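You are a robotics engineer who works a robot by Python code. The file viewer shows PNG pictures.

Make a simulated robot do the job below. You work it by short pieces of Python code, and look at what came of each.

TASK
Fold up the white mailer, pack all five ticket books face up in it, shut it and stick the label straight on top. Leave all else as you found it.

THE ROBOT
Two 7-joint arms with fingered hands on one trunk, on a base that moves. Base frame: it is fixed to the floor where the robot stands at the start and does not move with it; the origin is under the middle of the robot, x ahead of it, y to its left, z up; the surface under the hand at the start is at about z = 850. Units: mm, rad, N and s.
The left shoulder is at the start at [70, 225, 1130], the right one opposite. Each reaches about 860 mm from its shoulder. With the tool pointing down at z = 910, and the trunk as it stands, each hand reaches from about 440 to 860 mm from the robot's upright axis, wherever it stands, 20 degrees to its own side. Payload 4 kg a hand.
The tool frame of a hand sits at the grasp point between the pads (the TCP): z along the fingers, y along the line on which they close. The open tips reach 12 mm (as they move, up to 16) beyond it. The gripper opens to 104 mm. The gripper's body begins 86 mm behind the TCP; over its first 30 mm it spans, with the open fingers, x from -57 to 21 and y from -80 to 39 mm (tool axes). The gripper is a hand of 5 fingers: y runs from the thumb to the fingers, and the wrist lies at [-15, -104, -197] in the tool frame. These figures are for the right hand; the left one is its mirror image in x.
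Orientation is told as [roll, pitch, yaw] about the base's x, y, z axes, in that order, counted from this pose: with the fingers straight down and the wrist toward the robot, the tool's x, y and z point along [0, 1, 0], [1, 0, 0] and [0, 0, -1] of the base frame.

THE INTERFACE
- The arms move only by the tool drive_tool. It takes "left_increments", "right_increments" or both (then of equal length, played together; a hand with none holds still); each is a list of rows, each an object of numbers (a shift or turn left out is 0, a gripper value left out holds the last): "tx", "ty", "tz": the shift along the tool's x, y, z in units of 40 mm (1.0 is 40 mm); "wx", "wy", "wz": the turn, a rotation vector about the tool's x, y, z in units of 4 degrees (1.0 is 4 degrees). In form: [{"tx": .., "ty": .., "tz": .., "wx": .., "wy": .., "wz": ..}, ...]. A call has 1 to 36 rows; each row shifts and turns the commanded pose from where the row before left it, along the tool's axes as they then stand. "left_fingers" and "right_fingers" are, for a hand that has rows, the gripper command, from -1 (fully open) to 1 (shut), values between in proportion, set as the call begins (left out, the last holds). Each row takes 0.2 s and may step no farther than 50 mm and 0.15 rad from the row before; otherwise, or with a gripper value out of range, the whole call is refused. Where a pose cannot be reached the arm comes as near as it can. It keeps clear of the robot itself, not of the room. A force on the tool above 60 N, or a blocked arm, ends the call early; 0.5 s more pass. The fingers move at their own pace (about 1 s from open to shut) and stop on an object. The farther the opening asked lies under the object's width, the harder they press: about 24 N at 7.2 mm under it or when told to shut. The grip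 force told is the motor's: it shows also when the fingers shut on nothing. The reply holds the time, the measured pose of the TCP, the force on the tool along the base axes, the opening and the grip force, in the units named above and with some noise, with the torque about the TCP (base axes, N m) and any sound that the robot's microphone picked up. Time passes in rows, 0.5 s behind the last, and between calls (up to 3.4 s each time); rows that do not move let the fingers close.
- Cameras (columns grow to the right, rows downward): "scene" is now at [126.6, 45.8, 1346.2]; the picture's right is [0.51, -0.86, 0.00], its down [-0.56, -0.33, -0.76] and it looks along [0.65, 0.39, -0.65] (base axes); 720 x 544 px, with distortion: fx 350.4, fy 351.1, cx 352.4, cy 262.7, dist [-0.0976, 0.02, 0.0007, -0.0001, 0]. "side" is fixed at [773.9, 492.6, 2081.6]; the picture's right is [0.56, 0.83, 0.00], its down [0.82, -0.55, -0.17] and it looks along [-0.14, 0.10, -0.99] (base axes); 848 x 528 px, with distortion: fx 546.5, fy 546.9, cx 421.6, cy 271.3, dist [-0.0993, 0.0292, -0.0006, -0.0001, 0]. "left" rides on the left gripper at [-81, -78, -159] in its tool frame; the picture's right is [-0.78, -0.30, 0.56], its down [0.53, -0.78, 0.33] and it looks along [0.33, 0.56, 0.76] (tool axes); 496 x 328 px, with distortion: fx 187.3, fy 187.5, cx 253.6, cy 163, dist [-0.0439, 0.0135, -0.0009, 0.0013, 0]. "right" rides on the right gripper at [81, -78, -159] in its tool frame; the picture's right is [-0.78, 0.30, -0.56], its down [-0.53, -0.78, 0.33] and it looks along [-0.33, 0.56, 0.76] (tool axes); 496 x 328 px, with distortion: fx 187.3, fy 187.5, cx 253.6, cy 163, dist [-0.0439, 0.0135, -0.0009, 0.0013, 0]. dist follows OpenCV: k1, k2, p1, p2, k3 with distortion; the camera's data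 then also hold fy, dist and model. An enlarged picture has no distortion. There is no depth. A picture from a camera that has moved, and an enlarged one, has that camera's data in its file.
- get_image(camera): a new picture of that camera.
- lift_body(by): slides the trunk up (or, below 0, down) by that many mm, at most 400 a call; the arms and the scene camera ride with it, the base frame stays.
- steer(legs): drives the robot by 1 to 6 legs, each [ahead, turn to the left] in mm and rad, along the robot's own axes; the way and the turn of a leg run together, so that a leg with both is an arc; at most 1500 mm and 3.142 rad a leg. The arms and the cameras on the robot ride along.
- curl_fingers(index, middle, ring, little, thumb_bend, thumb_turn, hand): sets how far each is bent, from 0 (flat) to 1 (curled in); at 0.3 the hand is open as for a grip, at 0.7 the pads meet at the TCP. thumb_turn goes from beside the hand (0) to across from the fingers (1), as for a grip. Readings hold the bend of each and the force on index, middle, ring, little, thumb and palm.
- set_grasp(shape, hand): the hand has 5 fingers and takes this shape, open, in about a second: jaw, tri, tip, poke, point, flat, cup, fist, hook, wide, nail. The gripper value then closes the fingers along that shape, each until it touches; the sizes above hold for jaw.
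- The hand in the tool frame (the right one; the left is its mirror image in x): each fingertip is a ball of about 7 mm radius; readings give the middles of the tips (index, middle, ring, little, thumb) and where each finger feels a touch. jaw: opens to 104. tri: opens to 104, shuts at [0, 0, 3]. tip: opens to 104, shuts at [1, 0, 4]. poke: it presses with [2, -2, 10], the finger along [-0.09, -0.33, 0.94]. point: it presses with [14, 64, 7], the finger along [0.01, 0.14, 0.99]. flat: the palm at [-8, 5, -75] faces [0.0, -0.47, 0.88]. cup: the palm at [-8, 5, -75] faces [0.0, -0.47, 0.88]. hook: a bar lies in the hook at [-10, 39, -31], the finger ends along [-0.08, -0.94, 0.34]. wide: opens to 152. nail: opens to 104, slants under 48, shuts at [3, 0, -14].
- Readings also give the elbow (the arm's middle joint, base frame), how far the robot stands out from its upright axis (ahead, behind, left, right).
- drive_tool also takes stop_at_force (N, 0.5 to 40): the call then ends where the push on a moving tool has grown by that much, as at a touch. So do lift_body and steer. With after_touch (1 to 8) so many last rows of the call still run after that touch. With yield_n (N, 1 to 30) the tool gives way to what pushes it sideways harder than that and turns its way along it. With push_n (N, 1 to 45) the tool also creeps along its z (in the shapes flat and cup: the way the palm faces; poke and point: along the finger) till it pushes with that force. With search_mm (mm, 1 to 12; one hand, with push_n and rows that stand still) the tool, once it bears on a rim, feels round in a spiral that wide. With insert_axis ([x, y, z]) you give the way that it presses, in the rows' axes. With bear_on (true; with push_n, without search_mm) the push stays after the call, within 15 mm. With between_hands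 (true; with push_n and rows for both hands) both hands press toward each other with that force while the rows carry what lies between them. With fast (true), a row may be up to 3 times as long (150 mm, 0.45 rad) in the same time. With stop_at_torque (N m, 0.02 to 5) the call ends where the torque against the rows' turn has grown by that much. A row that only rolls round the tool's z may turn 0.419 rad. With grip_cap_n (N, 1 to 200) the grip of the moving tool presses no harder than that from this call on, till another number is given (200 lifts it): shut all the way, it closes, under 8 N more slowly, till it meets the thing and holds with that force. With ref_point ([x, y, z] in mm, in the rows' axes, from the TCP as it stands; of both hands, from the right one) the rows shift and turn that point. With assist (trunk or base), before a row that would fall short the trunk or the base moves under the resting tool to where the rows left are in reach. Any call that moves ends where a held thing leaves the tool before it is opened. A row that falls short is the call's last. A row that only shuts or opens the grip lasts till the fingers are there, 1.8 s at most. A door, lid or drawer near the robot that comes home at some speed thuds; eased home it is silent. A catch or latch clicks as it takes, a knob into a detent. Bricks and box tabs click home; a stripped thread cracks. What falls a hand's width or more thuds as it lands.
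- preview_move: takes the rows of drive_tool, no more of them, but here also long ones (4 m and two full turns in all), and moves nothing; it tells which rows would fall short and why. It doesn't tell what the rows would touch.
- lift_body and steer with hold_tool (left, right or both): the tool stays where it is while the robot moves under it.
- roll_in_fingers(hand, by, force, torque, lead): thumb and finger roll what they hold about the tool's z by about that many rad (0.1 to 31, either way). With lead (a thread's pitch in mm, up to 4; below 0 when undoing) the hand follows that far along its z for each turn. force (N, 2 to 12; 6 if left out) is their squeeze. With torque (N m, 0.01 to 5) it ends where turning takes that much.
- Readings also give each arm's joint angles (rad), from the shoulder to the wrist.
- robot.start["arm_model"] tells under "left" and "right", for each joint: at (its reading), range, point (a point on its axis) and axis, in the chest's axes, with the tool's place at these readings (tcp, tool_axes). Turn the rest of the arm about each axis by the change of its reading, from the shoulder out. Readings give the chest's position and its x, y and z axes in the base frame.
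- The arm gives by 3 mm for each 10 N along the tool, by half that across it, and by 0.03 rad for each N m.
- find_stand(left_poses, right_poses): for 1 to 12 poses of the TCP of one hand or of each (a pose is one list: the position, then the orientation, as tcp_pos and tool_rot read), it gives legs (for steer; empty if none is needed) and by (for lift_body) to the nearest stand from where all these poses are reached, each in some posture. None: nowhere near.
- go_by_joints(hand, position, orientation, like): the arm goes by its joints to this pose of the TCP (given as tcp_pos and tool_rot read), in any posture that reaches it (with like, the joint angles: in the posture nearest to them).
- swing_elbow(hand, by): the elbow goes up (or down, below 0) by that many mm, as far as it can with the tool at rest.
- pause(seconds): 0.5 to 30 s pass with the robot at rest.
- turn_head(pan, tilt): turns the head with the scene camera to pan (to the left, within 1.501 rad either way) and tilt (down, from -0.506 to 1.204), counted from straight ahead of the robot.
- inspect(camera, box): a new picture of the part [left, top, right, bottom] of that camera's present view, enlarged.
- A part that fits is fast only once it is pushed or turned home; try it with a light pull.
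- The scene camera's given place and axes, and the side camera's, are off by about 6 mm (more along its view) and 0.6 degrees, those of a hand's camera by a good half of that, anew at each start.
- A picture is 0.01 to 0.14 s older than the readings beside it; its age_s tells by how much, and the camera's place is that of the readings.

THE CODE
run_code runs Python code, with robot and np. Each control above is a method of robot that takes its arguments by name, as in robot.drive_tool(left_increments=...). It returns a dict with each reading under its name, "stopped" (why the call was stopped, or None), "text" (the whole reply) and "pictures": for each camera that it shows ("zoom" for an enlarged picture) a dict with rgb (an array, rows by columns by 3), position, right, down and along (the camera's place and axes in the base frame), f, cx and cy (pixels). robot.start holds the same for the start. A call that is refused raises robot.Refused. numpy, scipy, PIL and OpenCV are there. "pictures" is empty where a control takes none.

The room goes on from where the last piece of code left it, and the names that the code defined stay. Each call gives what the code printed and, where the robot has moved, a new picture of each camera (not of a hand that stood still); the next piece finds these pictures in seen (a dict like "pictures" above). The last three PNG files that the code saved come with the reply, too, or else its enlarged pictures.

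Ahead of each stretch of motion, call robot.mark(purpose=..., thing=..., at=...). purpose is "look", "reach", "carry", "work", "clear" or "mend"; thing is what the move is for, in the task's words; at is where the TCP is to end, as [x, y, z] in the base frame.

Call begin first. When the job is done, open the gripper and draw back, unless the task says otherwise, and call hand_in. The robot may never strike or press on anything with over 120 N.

Request:
begin()

```text
The code runs in /workdir/runs/start0.
time: 0.0
left_tcp_pos: [406.7, 457.6, 969.6]
left_tool_rot: [0.0, -0.001, -0.003]
left_ft_force: [0.2, -0.3, -1.4]
left_moment: [-0.02, -0.01, -0.03]
left_finger_gap: 103.9
left_gripper_force: 0.1
left_shape: jaw
left_bend: [0.3, 0.3, 0.3, 0.3, 0.3, 0.97]
left_finger forces: [0.1, 0.0, 0.0, 0.0, 0.0, 0.0]
left_fingertips: [[-5.3, 58.0, 2.7], [10.5, 58.9, 3.8], [28.3, 59.3, 0.3], [43.2, 57.0, -19.3], [0.0, -59.1, 2.5]]
left_joint angles: [-0.047, 0.972, 0.663, 2.147, 1.127, -1.714, 0.161]
left_elbow: [74.1, 503.6, 952.9]
right_tcp_pos: [558.1, 12.4, 1022.6]
right_tool_rot: [0.001, 0.0, 0.0]
right_ft_force: [0.5, 0.7, 0.7]
right_moment: [0.0, -0.03, -0.03]
right_finger_gap: 103.7
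right_gripper_force: 0.2
right_shape: jaw
right_bend: [0.3, 0.3, 0.3, 0.3, 0.3, 0.97]
right_finger forces: [0.0, 0.0, 0.1, 0.1, 0.0, 0.1]
right_fingertips: [[5.8, 57.7, 2.6], [-11.7, 58.7, 3.9], [-27.7, 59.0, -0.3], [-43.0, 57.4, -18.7], [-0.1, -59.5, 2.3]]
right_joint angles: [1.548, 0.269, -1.265, 1.703, -2.201, 1.73, -1.859]
right_elbow: [393.5, -294.3, 1127.7]
trunk travel left (down, up): [-625.0, 315.0]
robot x, y, heading: [-2.9, 3.1, 0.003]
stands out: [634.0, 270.0, 575.0, 359.0]
chest position: [-0.1, -0.6, 1130.7]
chest axes: [[1.0, 0.0, -0.0002], [0.0, 1.0, -0.0002], [0.0002, 0.0002, 1.0]]
head pan, tilt: [0.538, 0.712]
at 0 s; pictures: scene, right, left, side
```

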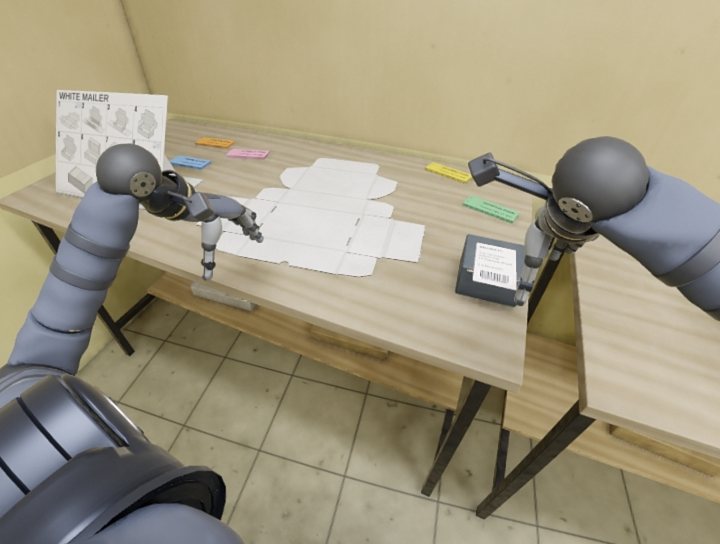

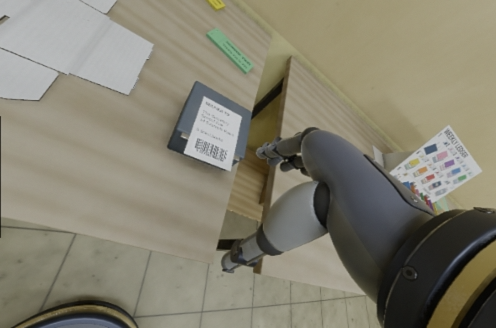

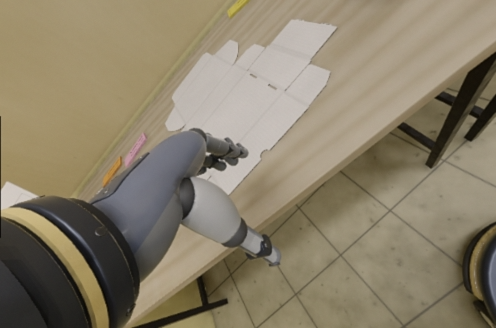

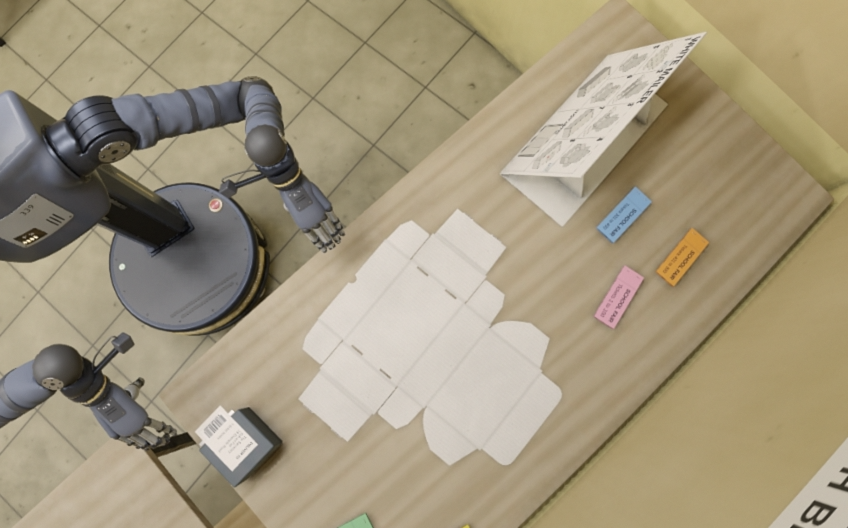

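```python
import json
print(robot.start.keys())
print(json.dumps(robot.start['arm_model'],default=lambda o:o.tolist())[:3000])
for k,p in robot.start['pictures'].items():
    print(k,{a:(b if a!='rgb' else b.shape) for a,b in p.items()})
a=robot.inspect(camera='scene',box=[45,80,185,200])
b=robot.inspect(camera='side',box=[480,20,720,230])
c=robot.inspect(camera='side',box=[280,190,590,480])
print(a['text'])
```

```text
dict_keys(['stopped', 'text', 'time', 'left_tcp_pos', 'left_tool_rot', 'left_ft_force', 'left_moment', 'left_finger_gap', 'left_gripper_force', 'left_shape', 'left_bend', 'left_finger forces', 'left_fingertips', 'left_joint angles', 'left_elbow', 'right_tcp_pos', 'right_tool_rot', 'right_ft_force', 'right_moment', 'right_finger_gap', 'right_gripper_force', 'right_shape', 'right_bend', 'right_finger forces', 'right_fingertips', 'right_joint angles', 'right_elbow', 'trunk travel left (down, up)', 'robot x, y, heading', 'stands out', 'chest position', 'chest axes', 'head pan, tilt', 'pictures', 'arm_model'])
{"left": {"at": [-0.0473, 0.97128, 0.66357, 2.14745, 1.12783, -1.71374, 0.16092], "range": [[-1.15192, 2.96706], [-0.40143, 2.56563], [-2.56563, 2.56563], [0.03491, 2.51327], [-2.86234, 2.86234], [-2.00713, 2.00713], [-3.00197, 3.00197]], "point": [[69.8, 154.8, 0.1], [69.8, 224.8, 0.1], [67.2, 306.5, -55.7], [77.3, 504.2, -176.4], [154.5, 506.1, -111.1], [300.9, 472.6, 36.9], [334.0, 472.5, -7.0]], "axis": [[0.0, -1.0, -0.0002], [0.9989, 0.0, -0.0472], [0.0266, -0.8257, 0.5634], [0.5846, -0.4443, -0.6788], [-0.6942, 0.159, -0.702], [-0.1288, -0.987, -0.0963], [-0.6021, 0.0007, 0.7985]], "slides": [false, false, false, false, false, false, false], "tcp": [405.4, 457.4, -160.3], "tool_axes": [[0.0009, 1.0, -0.0002], [1.0, -0.0009, 0.0003], [0.0003, -0.0002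, -1.0]]}, "right": {"at": [1.54881, 0.26808, -1.26554, 1.70431, -2.20016, 1.7298, -1.85878], "range": [[-1.15192, 2.96706], [-0.40143, 2.56563], [-2.56563, 2.56563], [0.03491, 2.51327], [-2.86234, 2.86234], [-2.00713, 2.00713], [-3.00197, 3.00197]], "point": [[69.8, -155.2, 0.0], [69.8, -225.2, 0.0], [165.3, -251.4, -2.0], [393.1, -294.2, -1.0], [425.7, -203.1, 28.7], [452.8, -3.6, 90.9], [485.9, -3.6, 47.0]], "axis": [[0.0, -1.0, -0.0002], [-0.0218, 0.0002, -0.9998], [0.964, -0.2649, -0.0211], [-0.0588, -0.29, 0.9552], [0.1286, 0.9467, 0.2953], [-0.7657, 0.2841, -0.5771], [0.602, 0.0002, -0.7985]], "slides": [false, false, false, false, false, false, false], "tcp": [557.3, 11.5, -106.3], "tool_axes": [[0.0, 1.0, 0.0002], [1.0, 0.0, 0.0002], [0.0002, 0.0002, -1.0]]}}
scene {'position': array([ 126.6,   45.8, 1346.2]), 'right': array([ 5.117e-01, -8.592e-01,  1.000e-04]), 'down': array([-0.5614, -0.3344, -0.7569]), 'along': array([ 0.6504,  0.3873, -0.6535]), 'f': 350.4, 'cx': 352.4, 'cy': 262.7, 'fy': 351.1, 'dist': array([-0.0976,  0.02  ,  0.0007, -0.0001,  0.    ]), 'model': 'radial', 'age_s': 0.043, 'rgb': (544, 720, 3)}
right {'position': array([ 479. ,   93. , 1182.5]), 'right': array([ 0.2961, -0.7764,  0.5564]), 'down': array([-0.7772, -0.5345, -0.3321]), 'along': array([ 0.5553, -0.334 , -0.7616]), 'f': 187.3, 'cx': 253.6, 'cy': 163.0, 'fy': 187.5, 'dist': array([-0.0439,  0.0135, -0.0009,  0.0013,  0.    ]), 'model': 'radial', 'age_s': 0.041, 'rgb': (328, 496, 3)}
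left {'position': array([ 327.2,  376.5, 1128.4]), 'right': array([-0.2957, -0.7768, -0.556 ]), 'down': array([-0.7766,  0.5344, -0.3337]), 'along': array([ 0.5564,  0.333 , -0.7613]), 'f': 187.3, 'cx': 253.6, 'cy': 163.0, 'fy': 187.5, 'dist': array([-0.0439,  0.0135, -0.0009,  0.0013,  0.    ]), 'model': 'radial', 'age_s': 0.027, 'rgb': (328, 496, 3)}
side {'position': array([ 773.9,  492.6, 2081.6]), 'right': array([0.5581, 0.8298, 0.    ]), 'down': array([ 0.8175, -0.5498, -0.1715]), 'along': array([-0.1423,  0.0957, -0.9852]), 'f': 546.5, 'cx': 421.6, 'cy': 271.3, 'fy': 546.9, 'dist': array([-0.0993,  0.0292, -0.0006, -0.0001,  0.    ]), 'model': 'radial', 'age_s': 0.076, 'rgb': (528, 848, 3)}
3.99 times; it has an f, cx and cy of its own
at 0 s; pictures: 002_zoom.png, 003_zoom.png, 004_zoom.png
```

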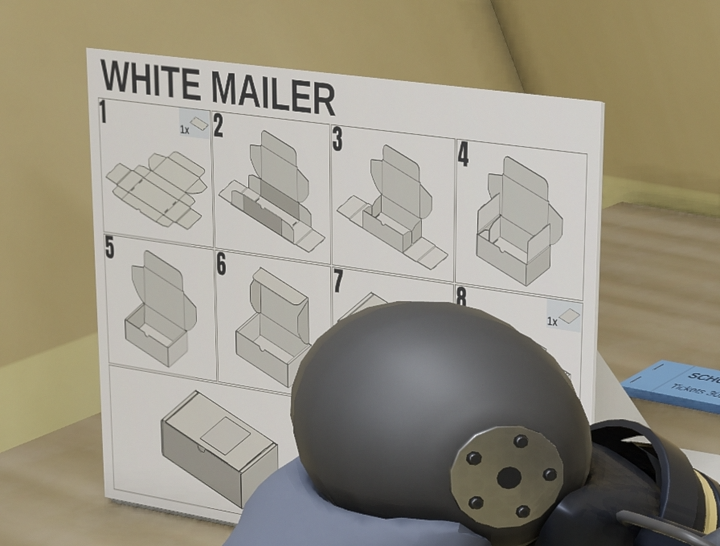

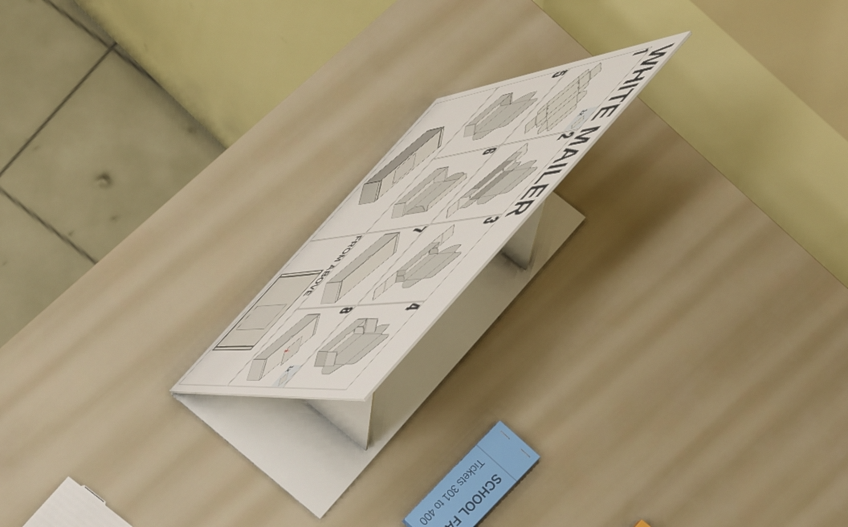

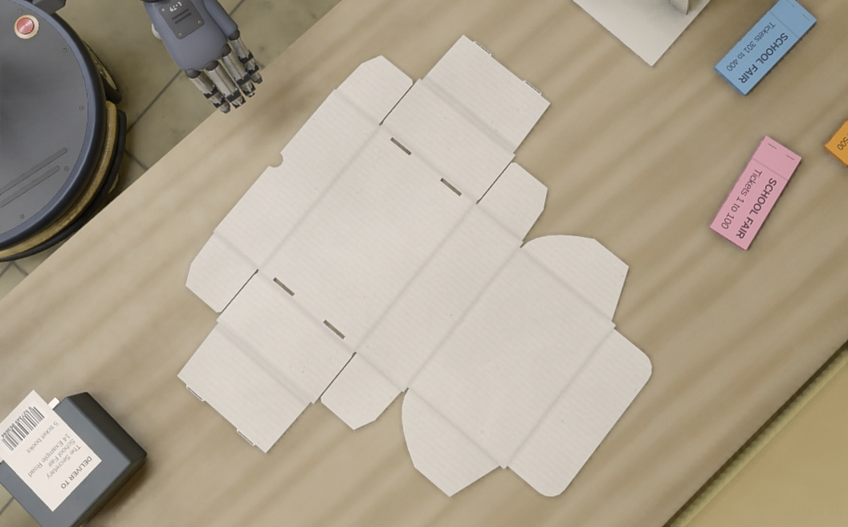

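```python
blank=c['pictures']['zoom']
a=robot.inspect(camera='scene',box=[55,100,115,145])
b=robot.inspect(camera='scene',box=[105,100,170,150])
c=robot.inspect(camera='side',box=[505,70,635,190])
```

```text
at 0 s; pictures: 005_zoom.png, 006_zoom.png, 007_zoom.png
```

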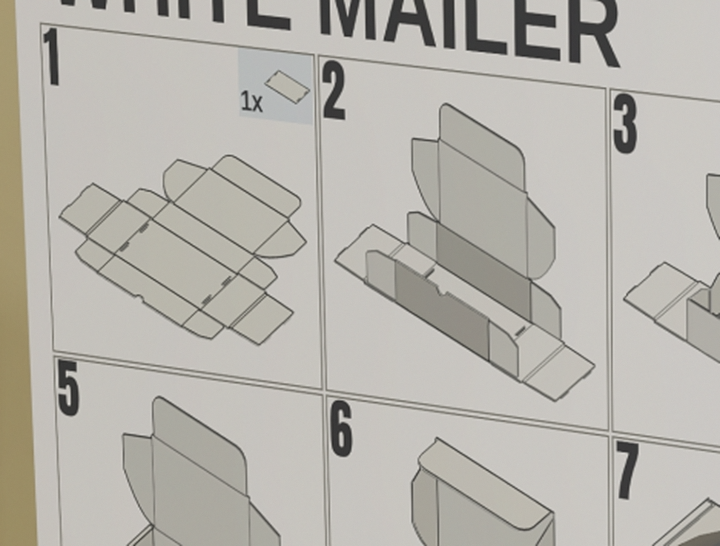

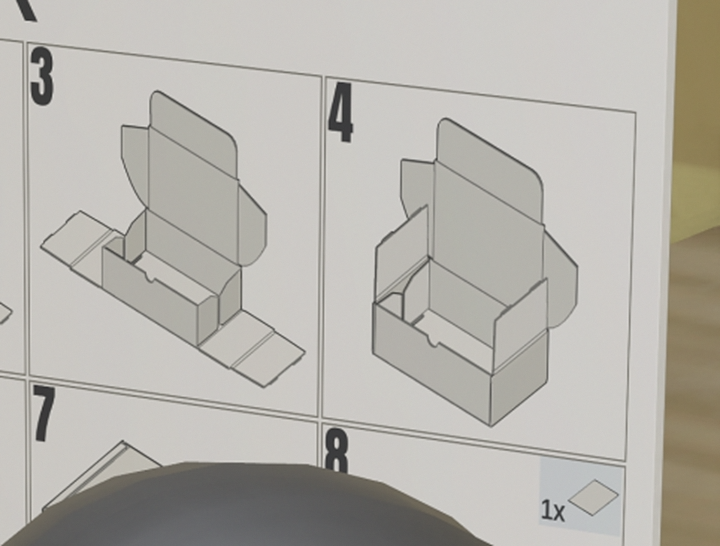

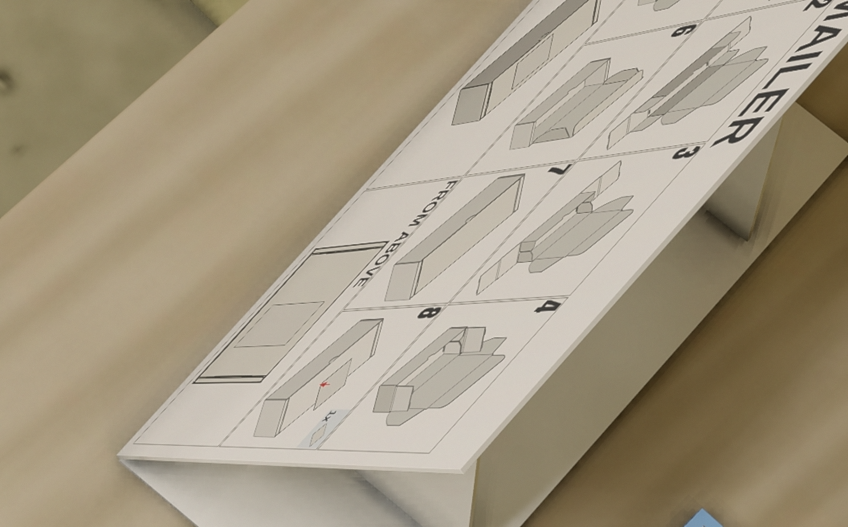

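```python
import cv2
from PIL import Image
from scipy.spatial.transform import Rotation as Rot
np.set_printoptions(precision=2,suppress=True,linewidth=160)
def proj(p,P):
    P=np.asarray(P,float); d=P-np.asarray(p['position'])
    z=d@np.asarray(p['along']); x=(d@np.asarray(p['right']))/z; y=(d@np.asarray(p['down']))/z
    if p.get('dist') is not None:
        k1,k2,p1,p2,k3=p['dist']; r2=x*x+y*y; s=1+k1*r2+k2*r2**2+k3*r2**3
        x,y=x*s+2*p1*x*y+p2*(r2+2*x*x), y*s+p1*(r2+2*y*y)+2*p2*x*y
    return np.stack([p['f']*x+p['cx'],p.get('fy',p['f'])*y+p['cy']],-1)
def ray(p,uv):
    uv=np.asarray(uv,float).reshape(-1,2)
    K=np.array([[p['f'],0,p['cx']],[0,p.get('fy',p['f']),p['cy']],[0,0,1]])
    D=np.asarray(p['dist'],float) if p.get('dist') is not None else np.zeros(5)
    n=cv2.undistortPointsIter(uv.reshape(-1,1,2),K,D,None,None,(3,50,1e-9)).reshape(-1,2)
    d=n[:,:1]*np.asarray(p['right'])+n[:,1:]*np.asarray(p['down'])+np.asarray(p['along'])
    return d/np.linalg.norm(d,axis=1,keepdims=True)
def onz(p,uv,z):
    d=ray(p,uv); o=np.asarray(p['position']); t=(z-o[2])/d[:,2]
    return np.squeeze(o+d*t[:,None])
def tri(*obs):
    A=np.zeros((3,3));b=np.zeros(3)
    for p,uv in obs:
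        d=ray(p,uv)[0];M=np.eye(3)-np.outer(d,d);A+=M;b+=M@np.asarray(p['position'])
    X=np.linalg.solve(A,b)
    res=[np.linalg.norm(np.cross(X-np.asarray(p['position']),ray(p,uv)[0])) for p,uv in obs]
    return X,np.array(res)
def ortho(p,x0,x1,y0,y1,z=850,s=1.0,grid=50,name=None):
    # picture: up = +x, left = +y
    xs=np.arange(x1,x0,-1/s); ys=np.arange(y1,y0,-1/s)
    X,Y=np.meshgrid(xs,ys,indexing='ij')
    uv=proj(p,np.stack([X,Y,np.full_like(X,z)],-1)).astype(np.float32)
    im=cv2.remap(np.ascontiguousarray(p['rgb']),uv[...,0],uv[...,1],cv2.INTER_CUBIC)
    if grid:
        ov=im.copy()
        for x in np.arange(np.ceil(x0/grid)*grid,x1,grid):
            r=int(round((x1-x)*s)); cv2.line(ov,(0,r),(im.shape[1],r),(255,0,0),1); cv2.putText(im,str(int(x)),(2,r-2),0,0.4,(0,0,200),1);cv2.putText(ov,str(int(x)),(2,r-2),0,0.4,(0,0,200),1)
        for y in np.arange(np.ceil(y0/grid)*grid,y1,grid):
            c=int(round((y1-y)*s)); cv2.line(ov,(c,0),(c,im.shape[0]),(255,0,0),1); cv2.putText(im,str(int(y)),(c+2,12),0,0.4,(0,0,200),1);cv2.putText(ov,str(int(y)),(c+2,12),0,0.4,(0,0,200),1)
        im=cv2.addWeighted(im,0.75,ov,0.25,0)
    if name: Image.fromarray(im).save(name)
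    return im
S0=robot.start['pictures']
ortho(S0['side'],250,1300,-150,1250,s=0.8,grid=100,name='o_side.png')
ortho(S0['scene'],250,1300,-150,1250,s=0.8,grid=100,name='o_scene.png')
print({k:v for k,v in blank.items() if k!='rgb'})
```

```text
{'position': array([ 773.9,  492.6, 2081.6]), 'right': array([0.56, 0.83, 0.  ]), 'down': array([ 0.82, -0.55, -0.17]), 'along': array([-0.14,  0.1 , -0.99]), 'f': 973.3, 'cx': 399.1, 'cy': 146.1, 'age_s': 0.076}
at 0 s; pictures: o_side.png, o_scene.png
```

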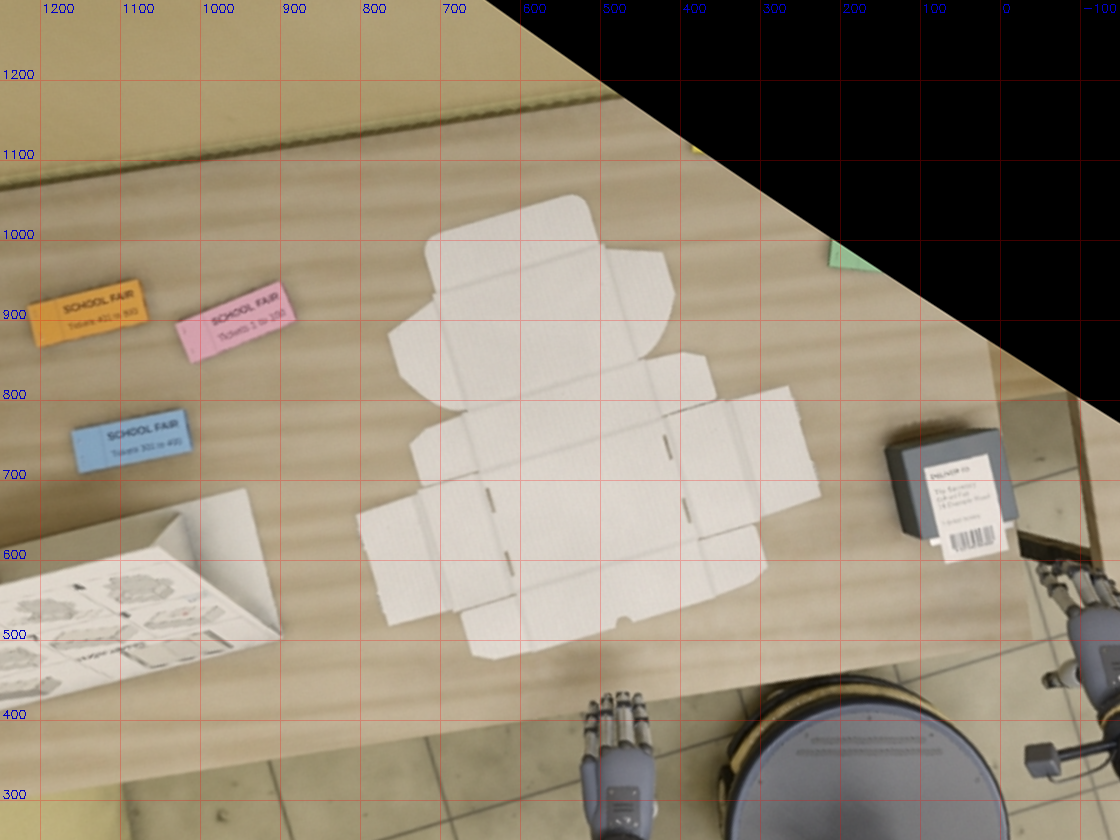

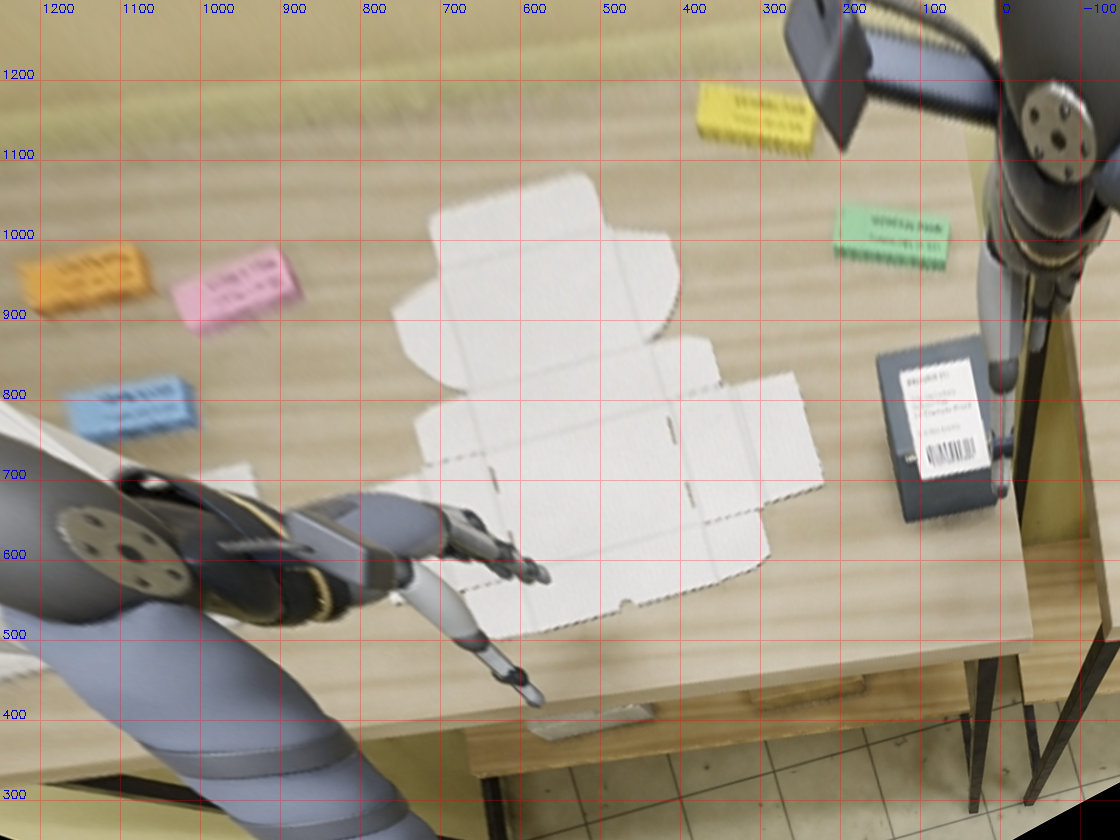

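```python
def zoom(cam,box):
    return robot.inspect(camera=cam,box=[int(v) for v in box])['pictures']['zoom']
def zoom_at(cam,P,half,ref=None):
    p=ref or (seen[cam] if 'seen' in globals() and cam in seen else S0[cam])
    u,v=proj(p,P); H,W=p['rgb'].shape[:2]
    hw=half; hh=half*H/W
    u=np.clip(u,hw,W-hw); v=np.clip(v,hh,H-hh)
    return zoom(cam,[u-hw,v-hh,u+hw,v+hh])
Z=[]
for P in [(560,620,850),(620,380,850),(720,680,850),(780,380,850),(900,650,850),(950,500,850),(680,520,850)]:
    Z.append(zoom_at('side',P,75,S0['side']))
def mosaic(Z,O,ex,ey,u0,u1,v0,v1,s=2.0,z=850):
    # picture right = u along ex, up = v along ey
    us=np.arange(u0,u1,1/s); vs=np.arange(v1,v0,-1/s)
    V,U=np.meshgrid(vs,us,indexing='ij')
    P=np.array([O[0],O[1],z])+U[...,None]*np.array([ex[0],ex[1],0])+V[...,None]*np.array([ey[0],ey[1],0])
    acc=np.zeros(U.shape+(3,));w=np.zeros(U.shape)
    for p in Z:
        uv=proj(p,P).astype(np.float32);H,W=p['rgb'].shape[:2]
        im=cv2.remap(np.ascontiguousarray(p['rgb']),uv[...,0],uv[...,1],cv2.INTER_LINEAR)
        ww=np.clip(np.minimum(np.minimum(uv[...,0],W-1-uv[...,0]),np.minimum(uv[...,1],H-1-uv[...,1])),0,40)*(p['f']/1000)**4
        acc+=im*ww[...,None];w+=ww
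    return (acc/np.maximum(w,1e-9)[...,None]).astype(np.uint8)
def gridon(im,u0,u1,v0,v1,s,g=50,al=0.25):
    ov=im.copy()
    for v in np.arange(np.ceil(v0/g)*g,v1,g):
        r=int(round((v1-v)*s)); cv2.line(ov,(0,r),(im.shape[1],r),(255,0,0),1)
    for u in np.arange(np.ceil(u0/g)*g,u1,g):
        c=int(round((u-u0)*s)); cv2.line(ov,(c,0),(c,im.shape[0]),(255,0,0),1)
    im=cv2.addWeighted(im,1-al,ov,al,0)
    for v in np.arange(np.ceil(v0/g)*g,v1,g):
        cv2.putText(im,str(int(v)),(2,int(round((v1-v)*s))-2),0,0.4,(0,0,200),1)
    for u in np.arange(np.ceil(u0/g)*g,u1,g):
        cv2.putText(im,str(int(u)),(int(round((u-u0)*s))+2,12),0,0.4,(0,0,200),1)
    return im
c4=onz(blank,[(258,269),(381,124),(477,203),(354,351)],850)
print(c4); O=c4.mean(0); d=(c4[1]-c4[0]+c4[2]-c4[3]); d/=np.linalg.norm(d); print(O,d,np.degrees(np.arctan2(d[1],d[0]))-90)
ex=-d[:2]; ey=np.array([d[1],-d[0]])
im=mosaic(Z+[blank],O,ex,ey,-310,310,-180,400,2.0)
g=cv2.cvtColor(im,cv2.COLOR_RGB2GRAY)
im2=np.clip((im.astype(float)-150)*3,0,255).astype(np.uint8)
Image.fromarray(gridon(im2,-310,310,-180,400,2.0,al=0.15)).save('m.png')
```

```text
[[627.14 377.59 850.  ]
 [558.98 609.01 850.  ]
 [712.22 653.44 850.  ]
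 [778.65 422.06 850.  ]]
[669.25 515.53 850.  ] [-0.28  0.96  0.  ] 16.214599614664507
at 0 s; pictures: m.png
```

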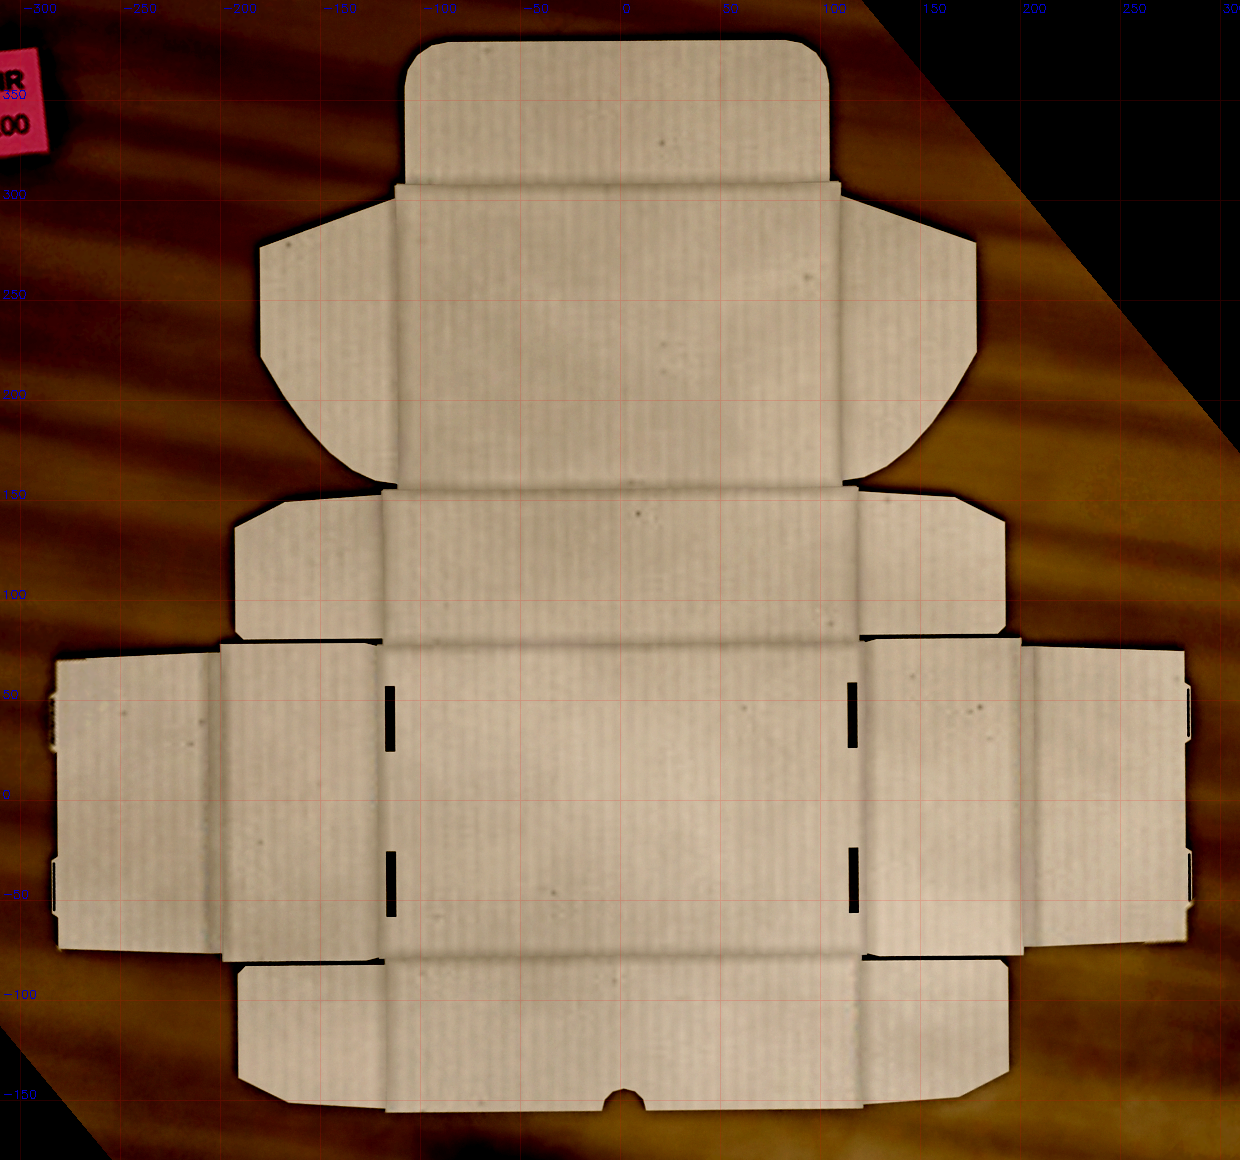

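```python
Zs=[zoom('scene',[330,200,430,285]),zoom('scene',[215,215,335,290]),zoom('scene',[275,150,405,225])]
```

```text
at 0 s; pictures: 015_zoom.png, 016_zoom.png, 017_zoom.png
```

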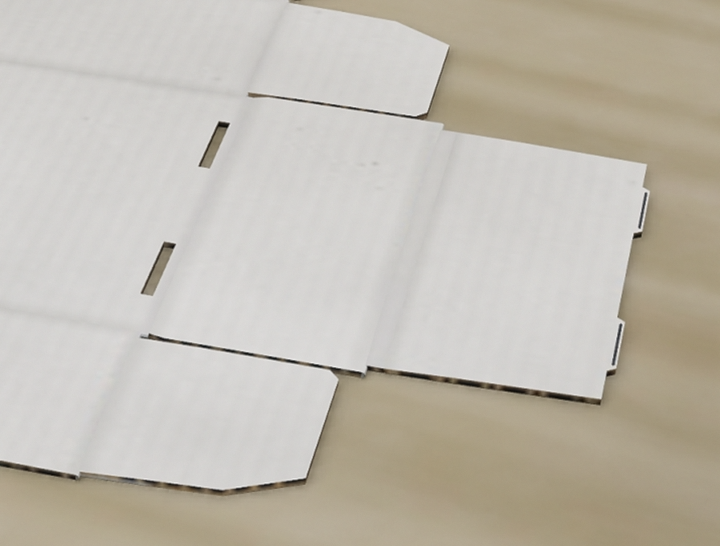

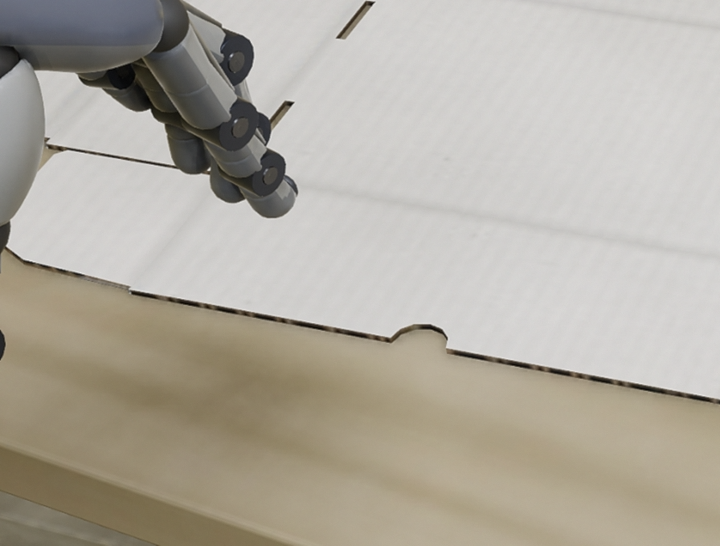

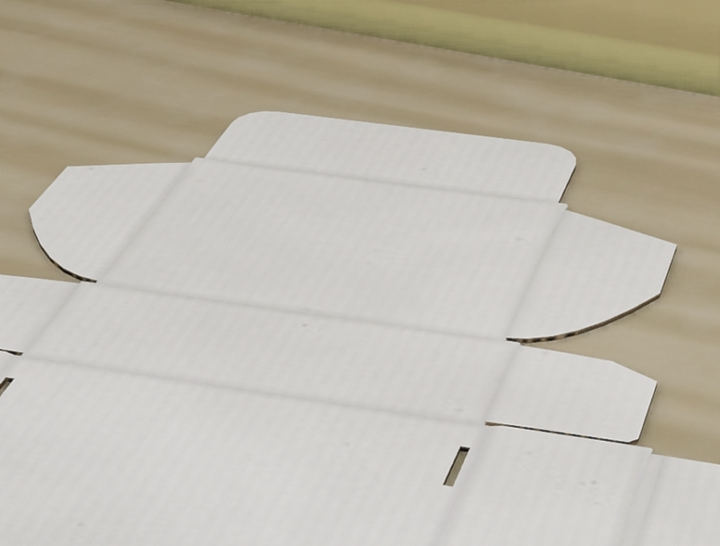

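```python
Zl=[zoom('left',[230,10,350,110]),zoom('left',[200,90,320,200])]
Zr=[zoom('right',[0,0,160,110])]
```

```text
at 0 s; pictures: 018_zoom.png, 019_zoom.png, 020_zoom.png
```

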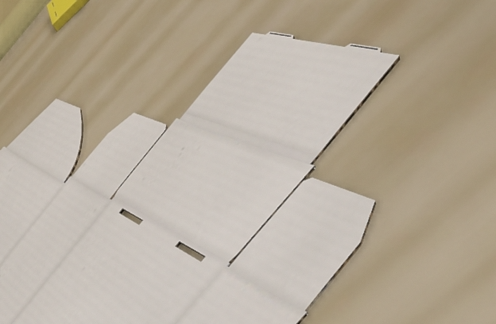

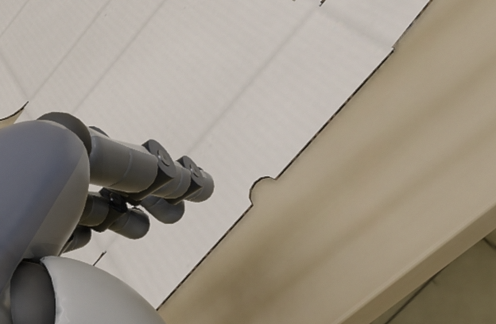

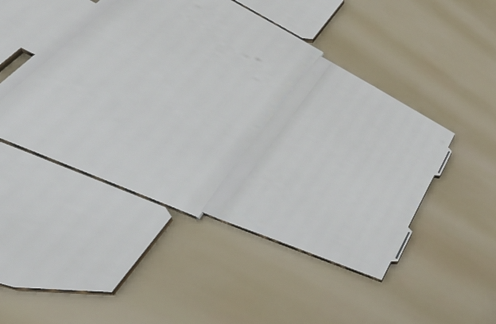

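```python
Zd=[zoom('right',[155,75,265,175]),zoom('scene',[445,225,545,315]),zoom('side',[175,395,315,495])]
```

```text
at 0 s; pictures: 021_zoom.png, 022_zoom.png, 023_zoom.png
```

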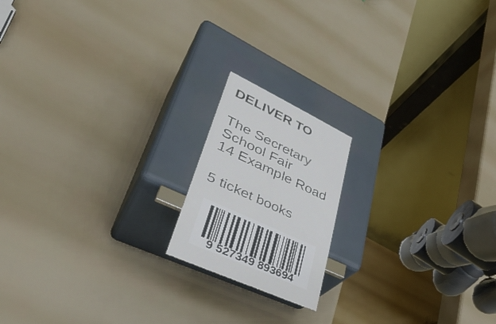

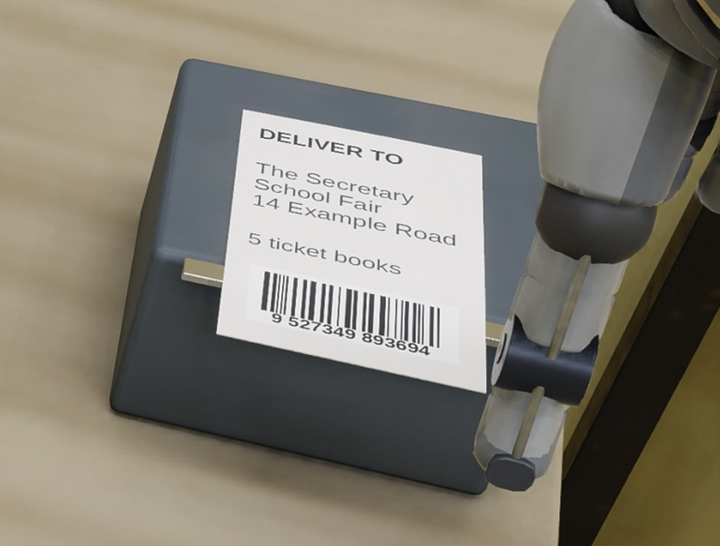

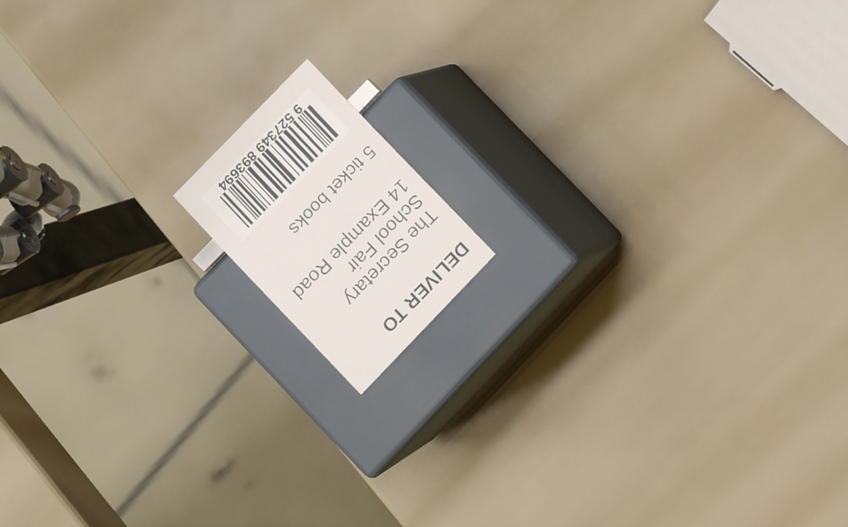

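```python
from scipy.optimize import least_squares
def mos2world(px,py): 
    u=px/2-310; v=400-py/2
    return np.array([O[0]+u*ex[0]+v*ey[0],O[1]+u*ex[1]+v*ey[1],850])
side=S0['side']
def sd(px,py): return ('side',blank,proj(blank,mos2world(px,py)))
obs={
'Rin_far':[sd(1184.5,651),('scene',Zs[0],(647,164)),('left',Zl[0],(252,33)),('right',Zr[0],(455,134))],
'Rin_near':[sd(1187,941),('scene',Zs[0],(601,400)),('left',Zl[0],(399,55)),('right',Zr[0],(383,278))],
'RFear_a':[sd(1008,967),('scene',Zs[0],(338,378)),('left',Zl[0],(313,179)),('right',Zr[0],(171,217))],
'RFear_b':[sd(1009,1071),('scene',Zs[0],(305,479)),('left',Zl[0],(376,200)),('right',Zr[0],(113,291))],
'RFear_c':[sd(959,1097),('scene',Zs[0],(223,488)),('left',Zl[0],(361,243)),('right',Zr[0],(13,286))],
'RBear_b':[sd(1005,521),('scene',Zs[0],(449,45)),('left',Zl[0],(135,113)),('scene',Zs[2],(657,381))],
'RBear_c':[sd(955,497),('scene',Zs[0],(398,21)),('scene',Zs[2],(614,361))],
'Rslot_far':[sd(852.5,715),('scene',Zs[0],(214,145)),('left',Zl[0],(131,216))],
'Rslot_near':[sd(853.5,880),('scene',Zs[0],(158,269)),('left',Zl[0],(190,251))],
'Lslot_far':[sd(390,719),('scene',Zs[1],(356,20))],
'RFtop':[sd(863,1108),('scene',Zs[0],(79,474)),('left',Zl[0],(306,312)),('left',Zl[1],(394,49))],
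'LFtop':[sd(386,1112),('scene',Zs[1],(130,290))],
'notchR':[sd(645,1110),('scene',Zs[1],(447,349)),('left',Zl[1],(274,180))],
'notchL':[sd(602,1110.5),('scene',Zs[1],(390,338)),('left',Zl[1],(252,205))],
'Rflap_a':[sd(976,242),('scene',Zs[2],(676,244)),('left',Zl[0],(57,99))],
'Rflap_b':[sd(977,352),('scene',Zs[2],(661,294)),('left',Zl[0],(80,108))],
'Lflap_a':[sd(260,247),('scene',Zs[2],(67,167))],
'Lflap_b':[sd(260.5,356),('scene',Zs[2],(29,209))],
'lidL':[sd(395,184),('scene',Zs[2],(194,157))],
'lidR':[sd(840,181),('scene',Zs[2],(567,204))],
'Router_near':[sd(1023,955),('scene',Zs[0],(365,374)),('left',Zl[0],(314,165)),('right',Zr[0],(201,216))],
'Router_far':[sd(1021,638),('scene',Zs[0],(443,123)),('left',Zl[0],(177,119)),('right',Zr[0],(324,53))],
'lab_TL':[('side',Zd[2],(495,254)),('scene',Zd[1],(243,110)),('right',Zd[0],(230,71))],
'lab_TR':[('side',Zd[2],(361,394)),('scene',Zd[1],(482,156)),('right',Zd[0],(352,138))],
'lab_BL':[('side',Zd[2],(307,59)),('scene',Zd[1],(217,334)),('right',Zd[0],(166,254))],
'lab_BR':[('side',Zd[2],(174,195)),('scene',Zd[1],(486,393)),('right',Zd[0],(316,311))],
}
cams=['side','scene','left','right']
def corr(p,c):
    # c: 6 numbers in the camera's own axes (shift mm, turn rad)
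    Rm=np.stack([p['right'],p['down'],p['along']],1).astype(float)
    q=dict(p); q['position']=np.asarray(p['position'])+Rm@c[:3]
    R2=Rm@Rot.from_rotvec(c[3:]).as_matrix()
    q['right'],q['down'],q['along']=R2[:,0],R2[:,1],R2[:,2]
    return q
for zz in [blank,Zs[0],Zl[0],Zr[0]]: print(zz['along'],zz['right'],zz['f'],zz['cx'],zz['cy'])
names=list(obs)
X0=np.array([tri(*[(p,uv) for _,p,uv in obs[n]])[0] for n in names])
sig={'side':[5,5,8,.008,.008,.008],'scene':[5,5,8,.008,.008,.008],'left':[3,3,4,.005,.005,.005],'right':[3,3,4,.005,.005,.005]}
def f(x):
    C=x[:24].reshape(4,6);X=x[24:].reshape(-1,3);r=[]
    for n,P in zip(names,X):
        for cn,p,uv in obs[n]:
            r+=list((proj(corr(p,C[cams.index(cn)]),P)-uv)/(0.5 if p is blank else 1.0))
    for i,cn in enumerate(cams): r+=list(C[i]/sig[cn])
    return np.array(r)
sol=least_squares(f,np.r_[np.zeros(24),X0.ravel()],x_scale='jac')
CC=dict(zip(cams,sol.x[:24].reshape(4,6)));XX=dict(zip(names,sol.x[24:].reshape(-1,3)))
for k in CC: print(k,CC[k][:3],np.degrees(CC[k][3:]))
for n in names: print(n,XX[n])
print(np.sqrt(np.mean(sol.fun[:-24]**2)))
```

```text
[-0.14  0.1  -0.99] [0.56 0.83 0.  ] 973.3 399.1 146.1
[ 0.65  0.39 -0.65] [ 0.51 -0.86  0.  ] 2239.4 181.7 403.4
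[ 0.56  0.33 -0.76] [-0.3  -0.78 -0.56] 585.3 131.4 490.3
[ 0.56 -0.33 -0.76] [ 0.3  -0.78  0.56] 528.0 743.3 475.5
side [0.34 0.5  2.94] [-0.36 -0.04  0.31]
scene [ -0.98  -2.87 -12.54] [-0.34 -0.47 -0.23]
left [ 1.17 -0.07 -4.11] [ 0.32 -0.05  0.11]
right [-2.15 -1.73  4.69] [ 0.06 -0.14  0.02]
Rin_far [823.68 260.93 854.63]
Rin_near [685.73 220.6  854.78]
RFear_a [648.13 302.33 855.04]
RFear_b [598.73 287.58 854.85]
RFear_c [579.39 308.02 855.86]
RBear_b [861.16 364.36 854.92]
RBear_c [866.21 390.97 855.4 ]
Rslot_far [747.66 410.79 855.19]
Rslot_near [668.95 387.9  855.12]
Lslot_far [683.23 630.77 856.1 ]
RFtop [561.67 352.33 855.11]
LFtop [495.13 579.41 855.52]
notchR [531.44 455.85 854.78]
notchL [524.84 476.77 855.47]
Rflap_a [990.63 416.4  855.26]
Rflap_b [938.45 400.5  855.08]
Lflap_a [890.4  757.11 856.7 ]
Lflap_b [838.6  741.82 857.  ]
lidL [938.68 701.62 856.74]
lidR [1001.36  489.46  855.25]
Router_near [656.83 296.21 854.17]
Router_far [807.64 340.77 854.8 ]
lab_TL [722.66 115.62 926.2 ]
lab_TR [739.    41.2  925.97]
lab_BL [611.27  90.97 925.2 ]
lab_BR [627.64  16.96 924.94]
0.4872298159803867
at 0 s; pictures: none, as the robot has not moved
```

```python
a=zoom('scene',[190,190,280,290]); b=zoom('right',[210,115,320,190]); c=zoom('right',[205,220,300,285])
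```

```text
at 0 s; pictures: 024_zoom.png, 025_zoom.png, 026_zoom.png
```

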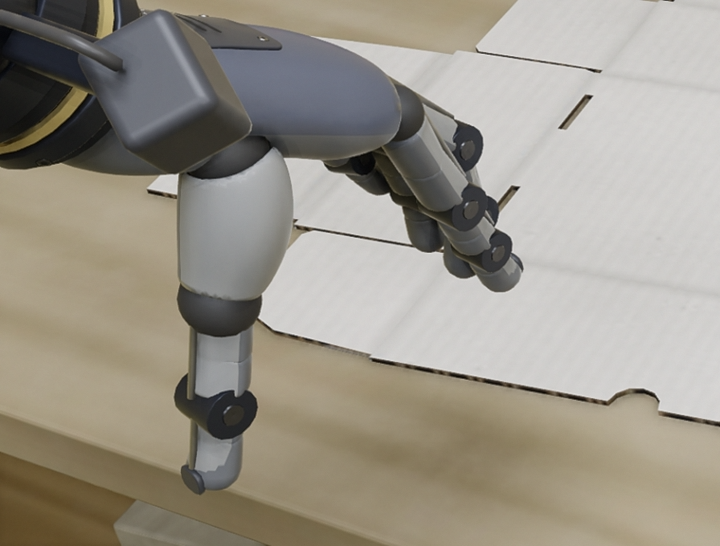

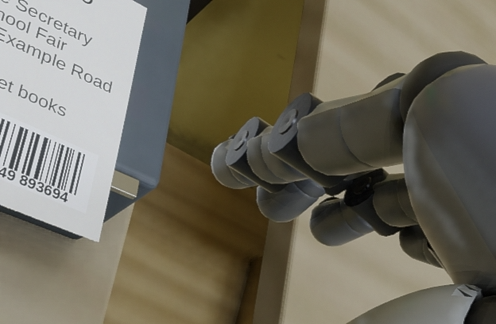

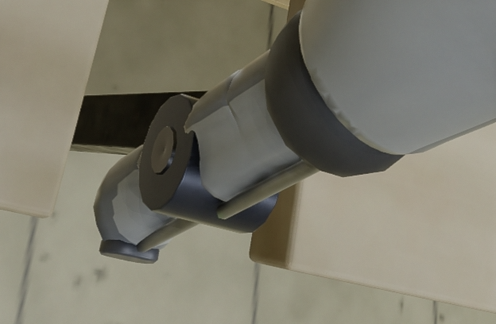

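```python
AM=robot.start['arm_model']
def fk(h,q,full=False):
    m=AM[h];R=np.eye(3);t=np.zeros(3);pts=[];axs=[]
    for i in range(7):
        p=np.array(m['point'][i]);a=np.array(m['axis'][i]);a=a/np.linalg.norm(a)
        pts.append(R@p+t);axs.append(R@a)
        Ri=Rot.from_rotvec(a*(q[i]-m['at'][i])).as_matrix()
        t=R@(p-Ri@p)+t;R=R@Ri
    P=R@np.array(m['tcp'])+t;Rt=R@np.array(m['tool_axes']).T
    return (P,Rt,np.array(pts),np.array(axs)) if full else (P,Rt)
for h in ('left','right'):
    P,Rt,pts,axs=fk(h,np.zeros(7),True);print(h,P);print(Rt);print(np.c_[pts,axs])
sideC=corr(S0['side'],CC['side']);sceneC=corr(S0['scene'],CC['scene'])
print('table edge side',onz(sideC,[(163,385),(400,184),(612,2),(832,200),(520,528)],853))
print('table edge scene',onz(sceneC,[(2,204),(521,385),(250,290)],853))
print('leg feet',onz(sceneC,[(426,493),(131,353),(483,516)],0))
a=zoom('side',[500,105,590,185]); b=zoom('scene',[120,250,540,520])
```

```text
left [  34.69  209.97 -860.23]
[[-0.   0.8 -0.6]
 [ 1.   0.   0. ]
 [ 0.  -0.6 -0.8]]
[[  69.8   154.8     0.1     0.     -1.     -0.  ]
 [  69.8   224.8     0.1     1.     -0.      0.  ]
 [  69.85  224.78  -98.87   -0.     -0.      1.  ]
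 [  89.91  224.84 -329.85    0.     -1.     -0.  ]
 [  69.91  224.91 -428.99   -0.     -0.      1.  ]
 [  69.92  225.   -639.84    0.     -1.     -0.  ]
 [  69.94  224.95 -694.82   -0.     -0.      1.  ]]
right [  34.66 -209.94 -860.28]
[[ 0.   0.8 -0.6]
 [ 1.   0.   0. ]
 [ 0.  -0.6 -0.8]]
[[  69.8  -155.2     0.      0.     -1.     -0.  ]
 [  69.81 -225.2    -0.01   -1.      0.     -0.  ]
 [  69.92 -225.14  -99.06    0.      0.     -1.  ]
 [  89.93 -225.08 -329.99   -0.     -1.     -0.  ]
 [  69.89 -225.1  -429.2     0.      0.     -1.  ]
 [  69.93 -225.08 -639.92   -0.     -1.     -0.  ]
 [  69.94 -225.06 -694.9    -0.      0.     -1.  ]]
table edge side [[ 490.03  -21.48  853.  ]
 [ 403.38  681.54  853.  ]
 [ 298.82 1406.03  853.  ]
 [1023.38 1538.13  853.  ]
 [1186.74  466.68  853.  ]]
table edge scene [[ 291.08 1402.7   853.  ]
 [ 497.63  -41.54  853.  ]
 [ 432.72  476.91  853.  ]]
leg feet [[ 547.39    9.37    0.  ]
 [ 353.7  1410.24    0.  ]
 [ 576.49 -185.34    0.  ]]
at 0 s; pictures: 027_zoom.png, 028_zoom.png
```

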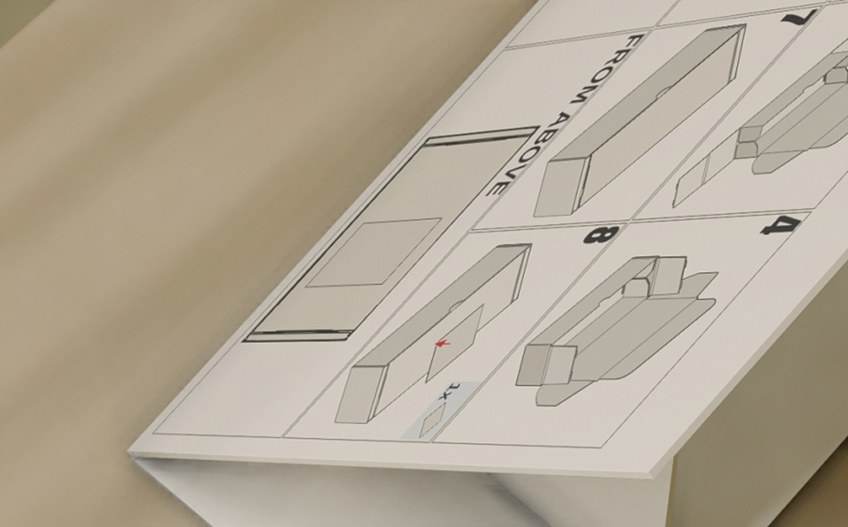

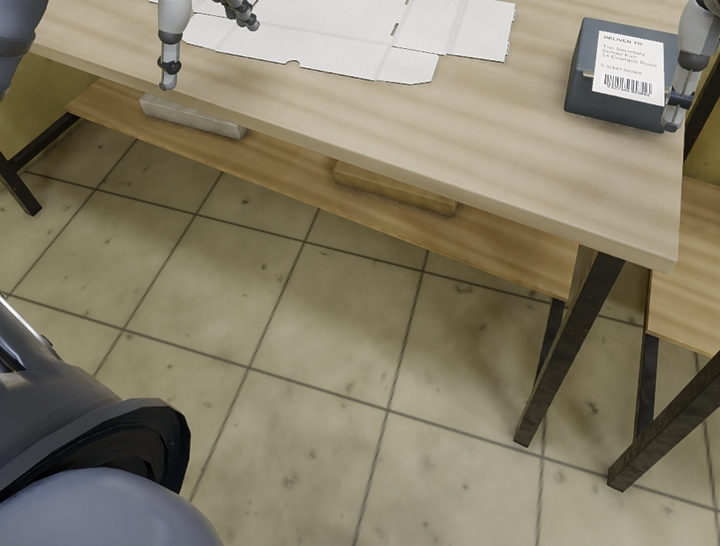

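```python
Hm=cv2.getPerspectiveTransform(np.float32([(539,127),(347,339),(243,342),(429,135)]),np.float32([(0,0),(244,0),(244,160),(0,160)]))
print(cv2.perspectiveTransform(np.float32([[(441,218),(382,284),(305,287),(361,222)]]),Hm)-[122,80])
T=np.array([[2,0,700],[0,2,800],[0,0,1.]])
Image.fromarray(cv2.warpPerspective(a['rgb'],T@Hm,(1350,1200))).save('card.png')
bc=corr(b,CC['scene'])
for z in (150,200,250,300):
    print(z,onz(bc,[(65,107),(565,300)],z))
print(onz(bc,[(540,365),(20,165)],100))
print(XX['lab_TL']-XX['lab_BL'],np.linalg.norm(XX['lab_TL']-XX['lab_BL']),np.linalg.norm(XX['lab_TL']-XX['lab_TR']))
```

```text
[[[-19.17 -56.07]
  [ 57.28 -57.15]
  [ 57.11  59.8 ]
  [-19.62  63.73]]]
150 [[ 594.25 1529.81  150.  ]
 [ 801.85   32.31  150.  ]]
200 [[ 574.58 1468.19  200.  ]
 [ 773.57   32.74  200.  ]]
250 [[ 554.91 1406.56  250.  ]
 [ 745.3    33.17  250.  ]]
300 [[ 535.24 1344.94  300.  ]
 [ 717.02   33.6   300.  ]]
[[ 666.05   31.18  100.  ]
 [ 404.82 1491.49  100.  ]]
[111.39  24.65   1.  ] 114.08929213611697 76.18724974092741
at 0 s; pictures: card.png
```

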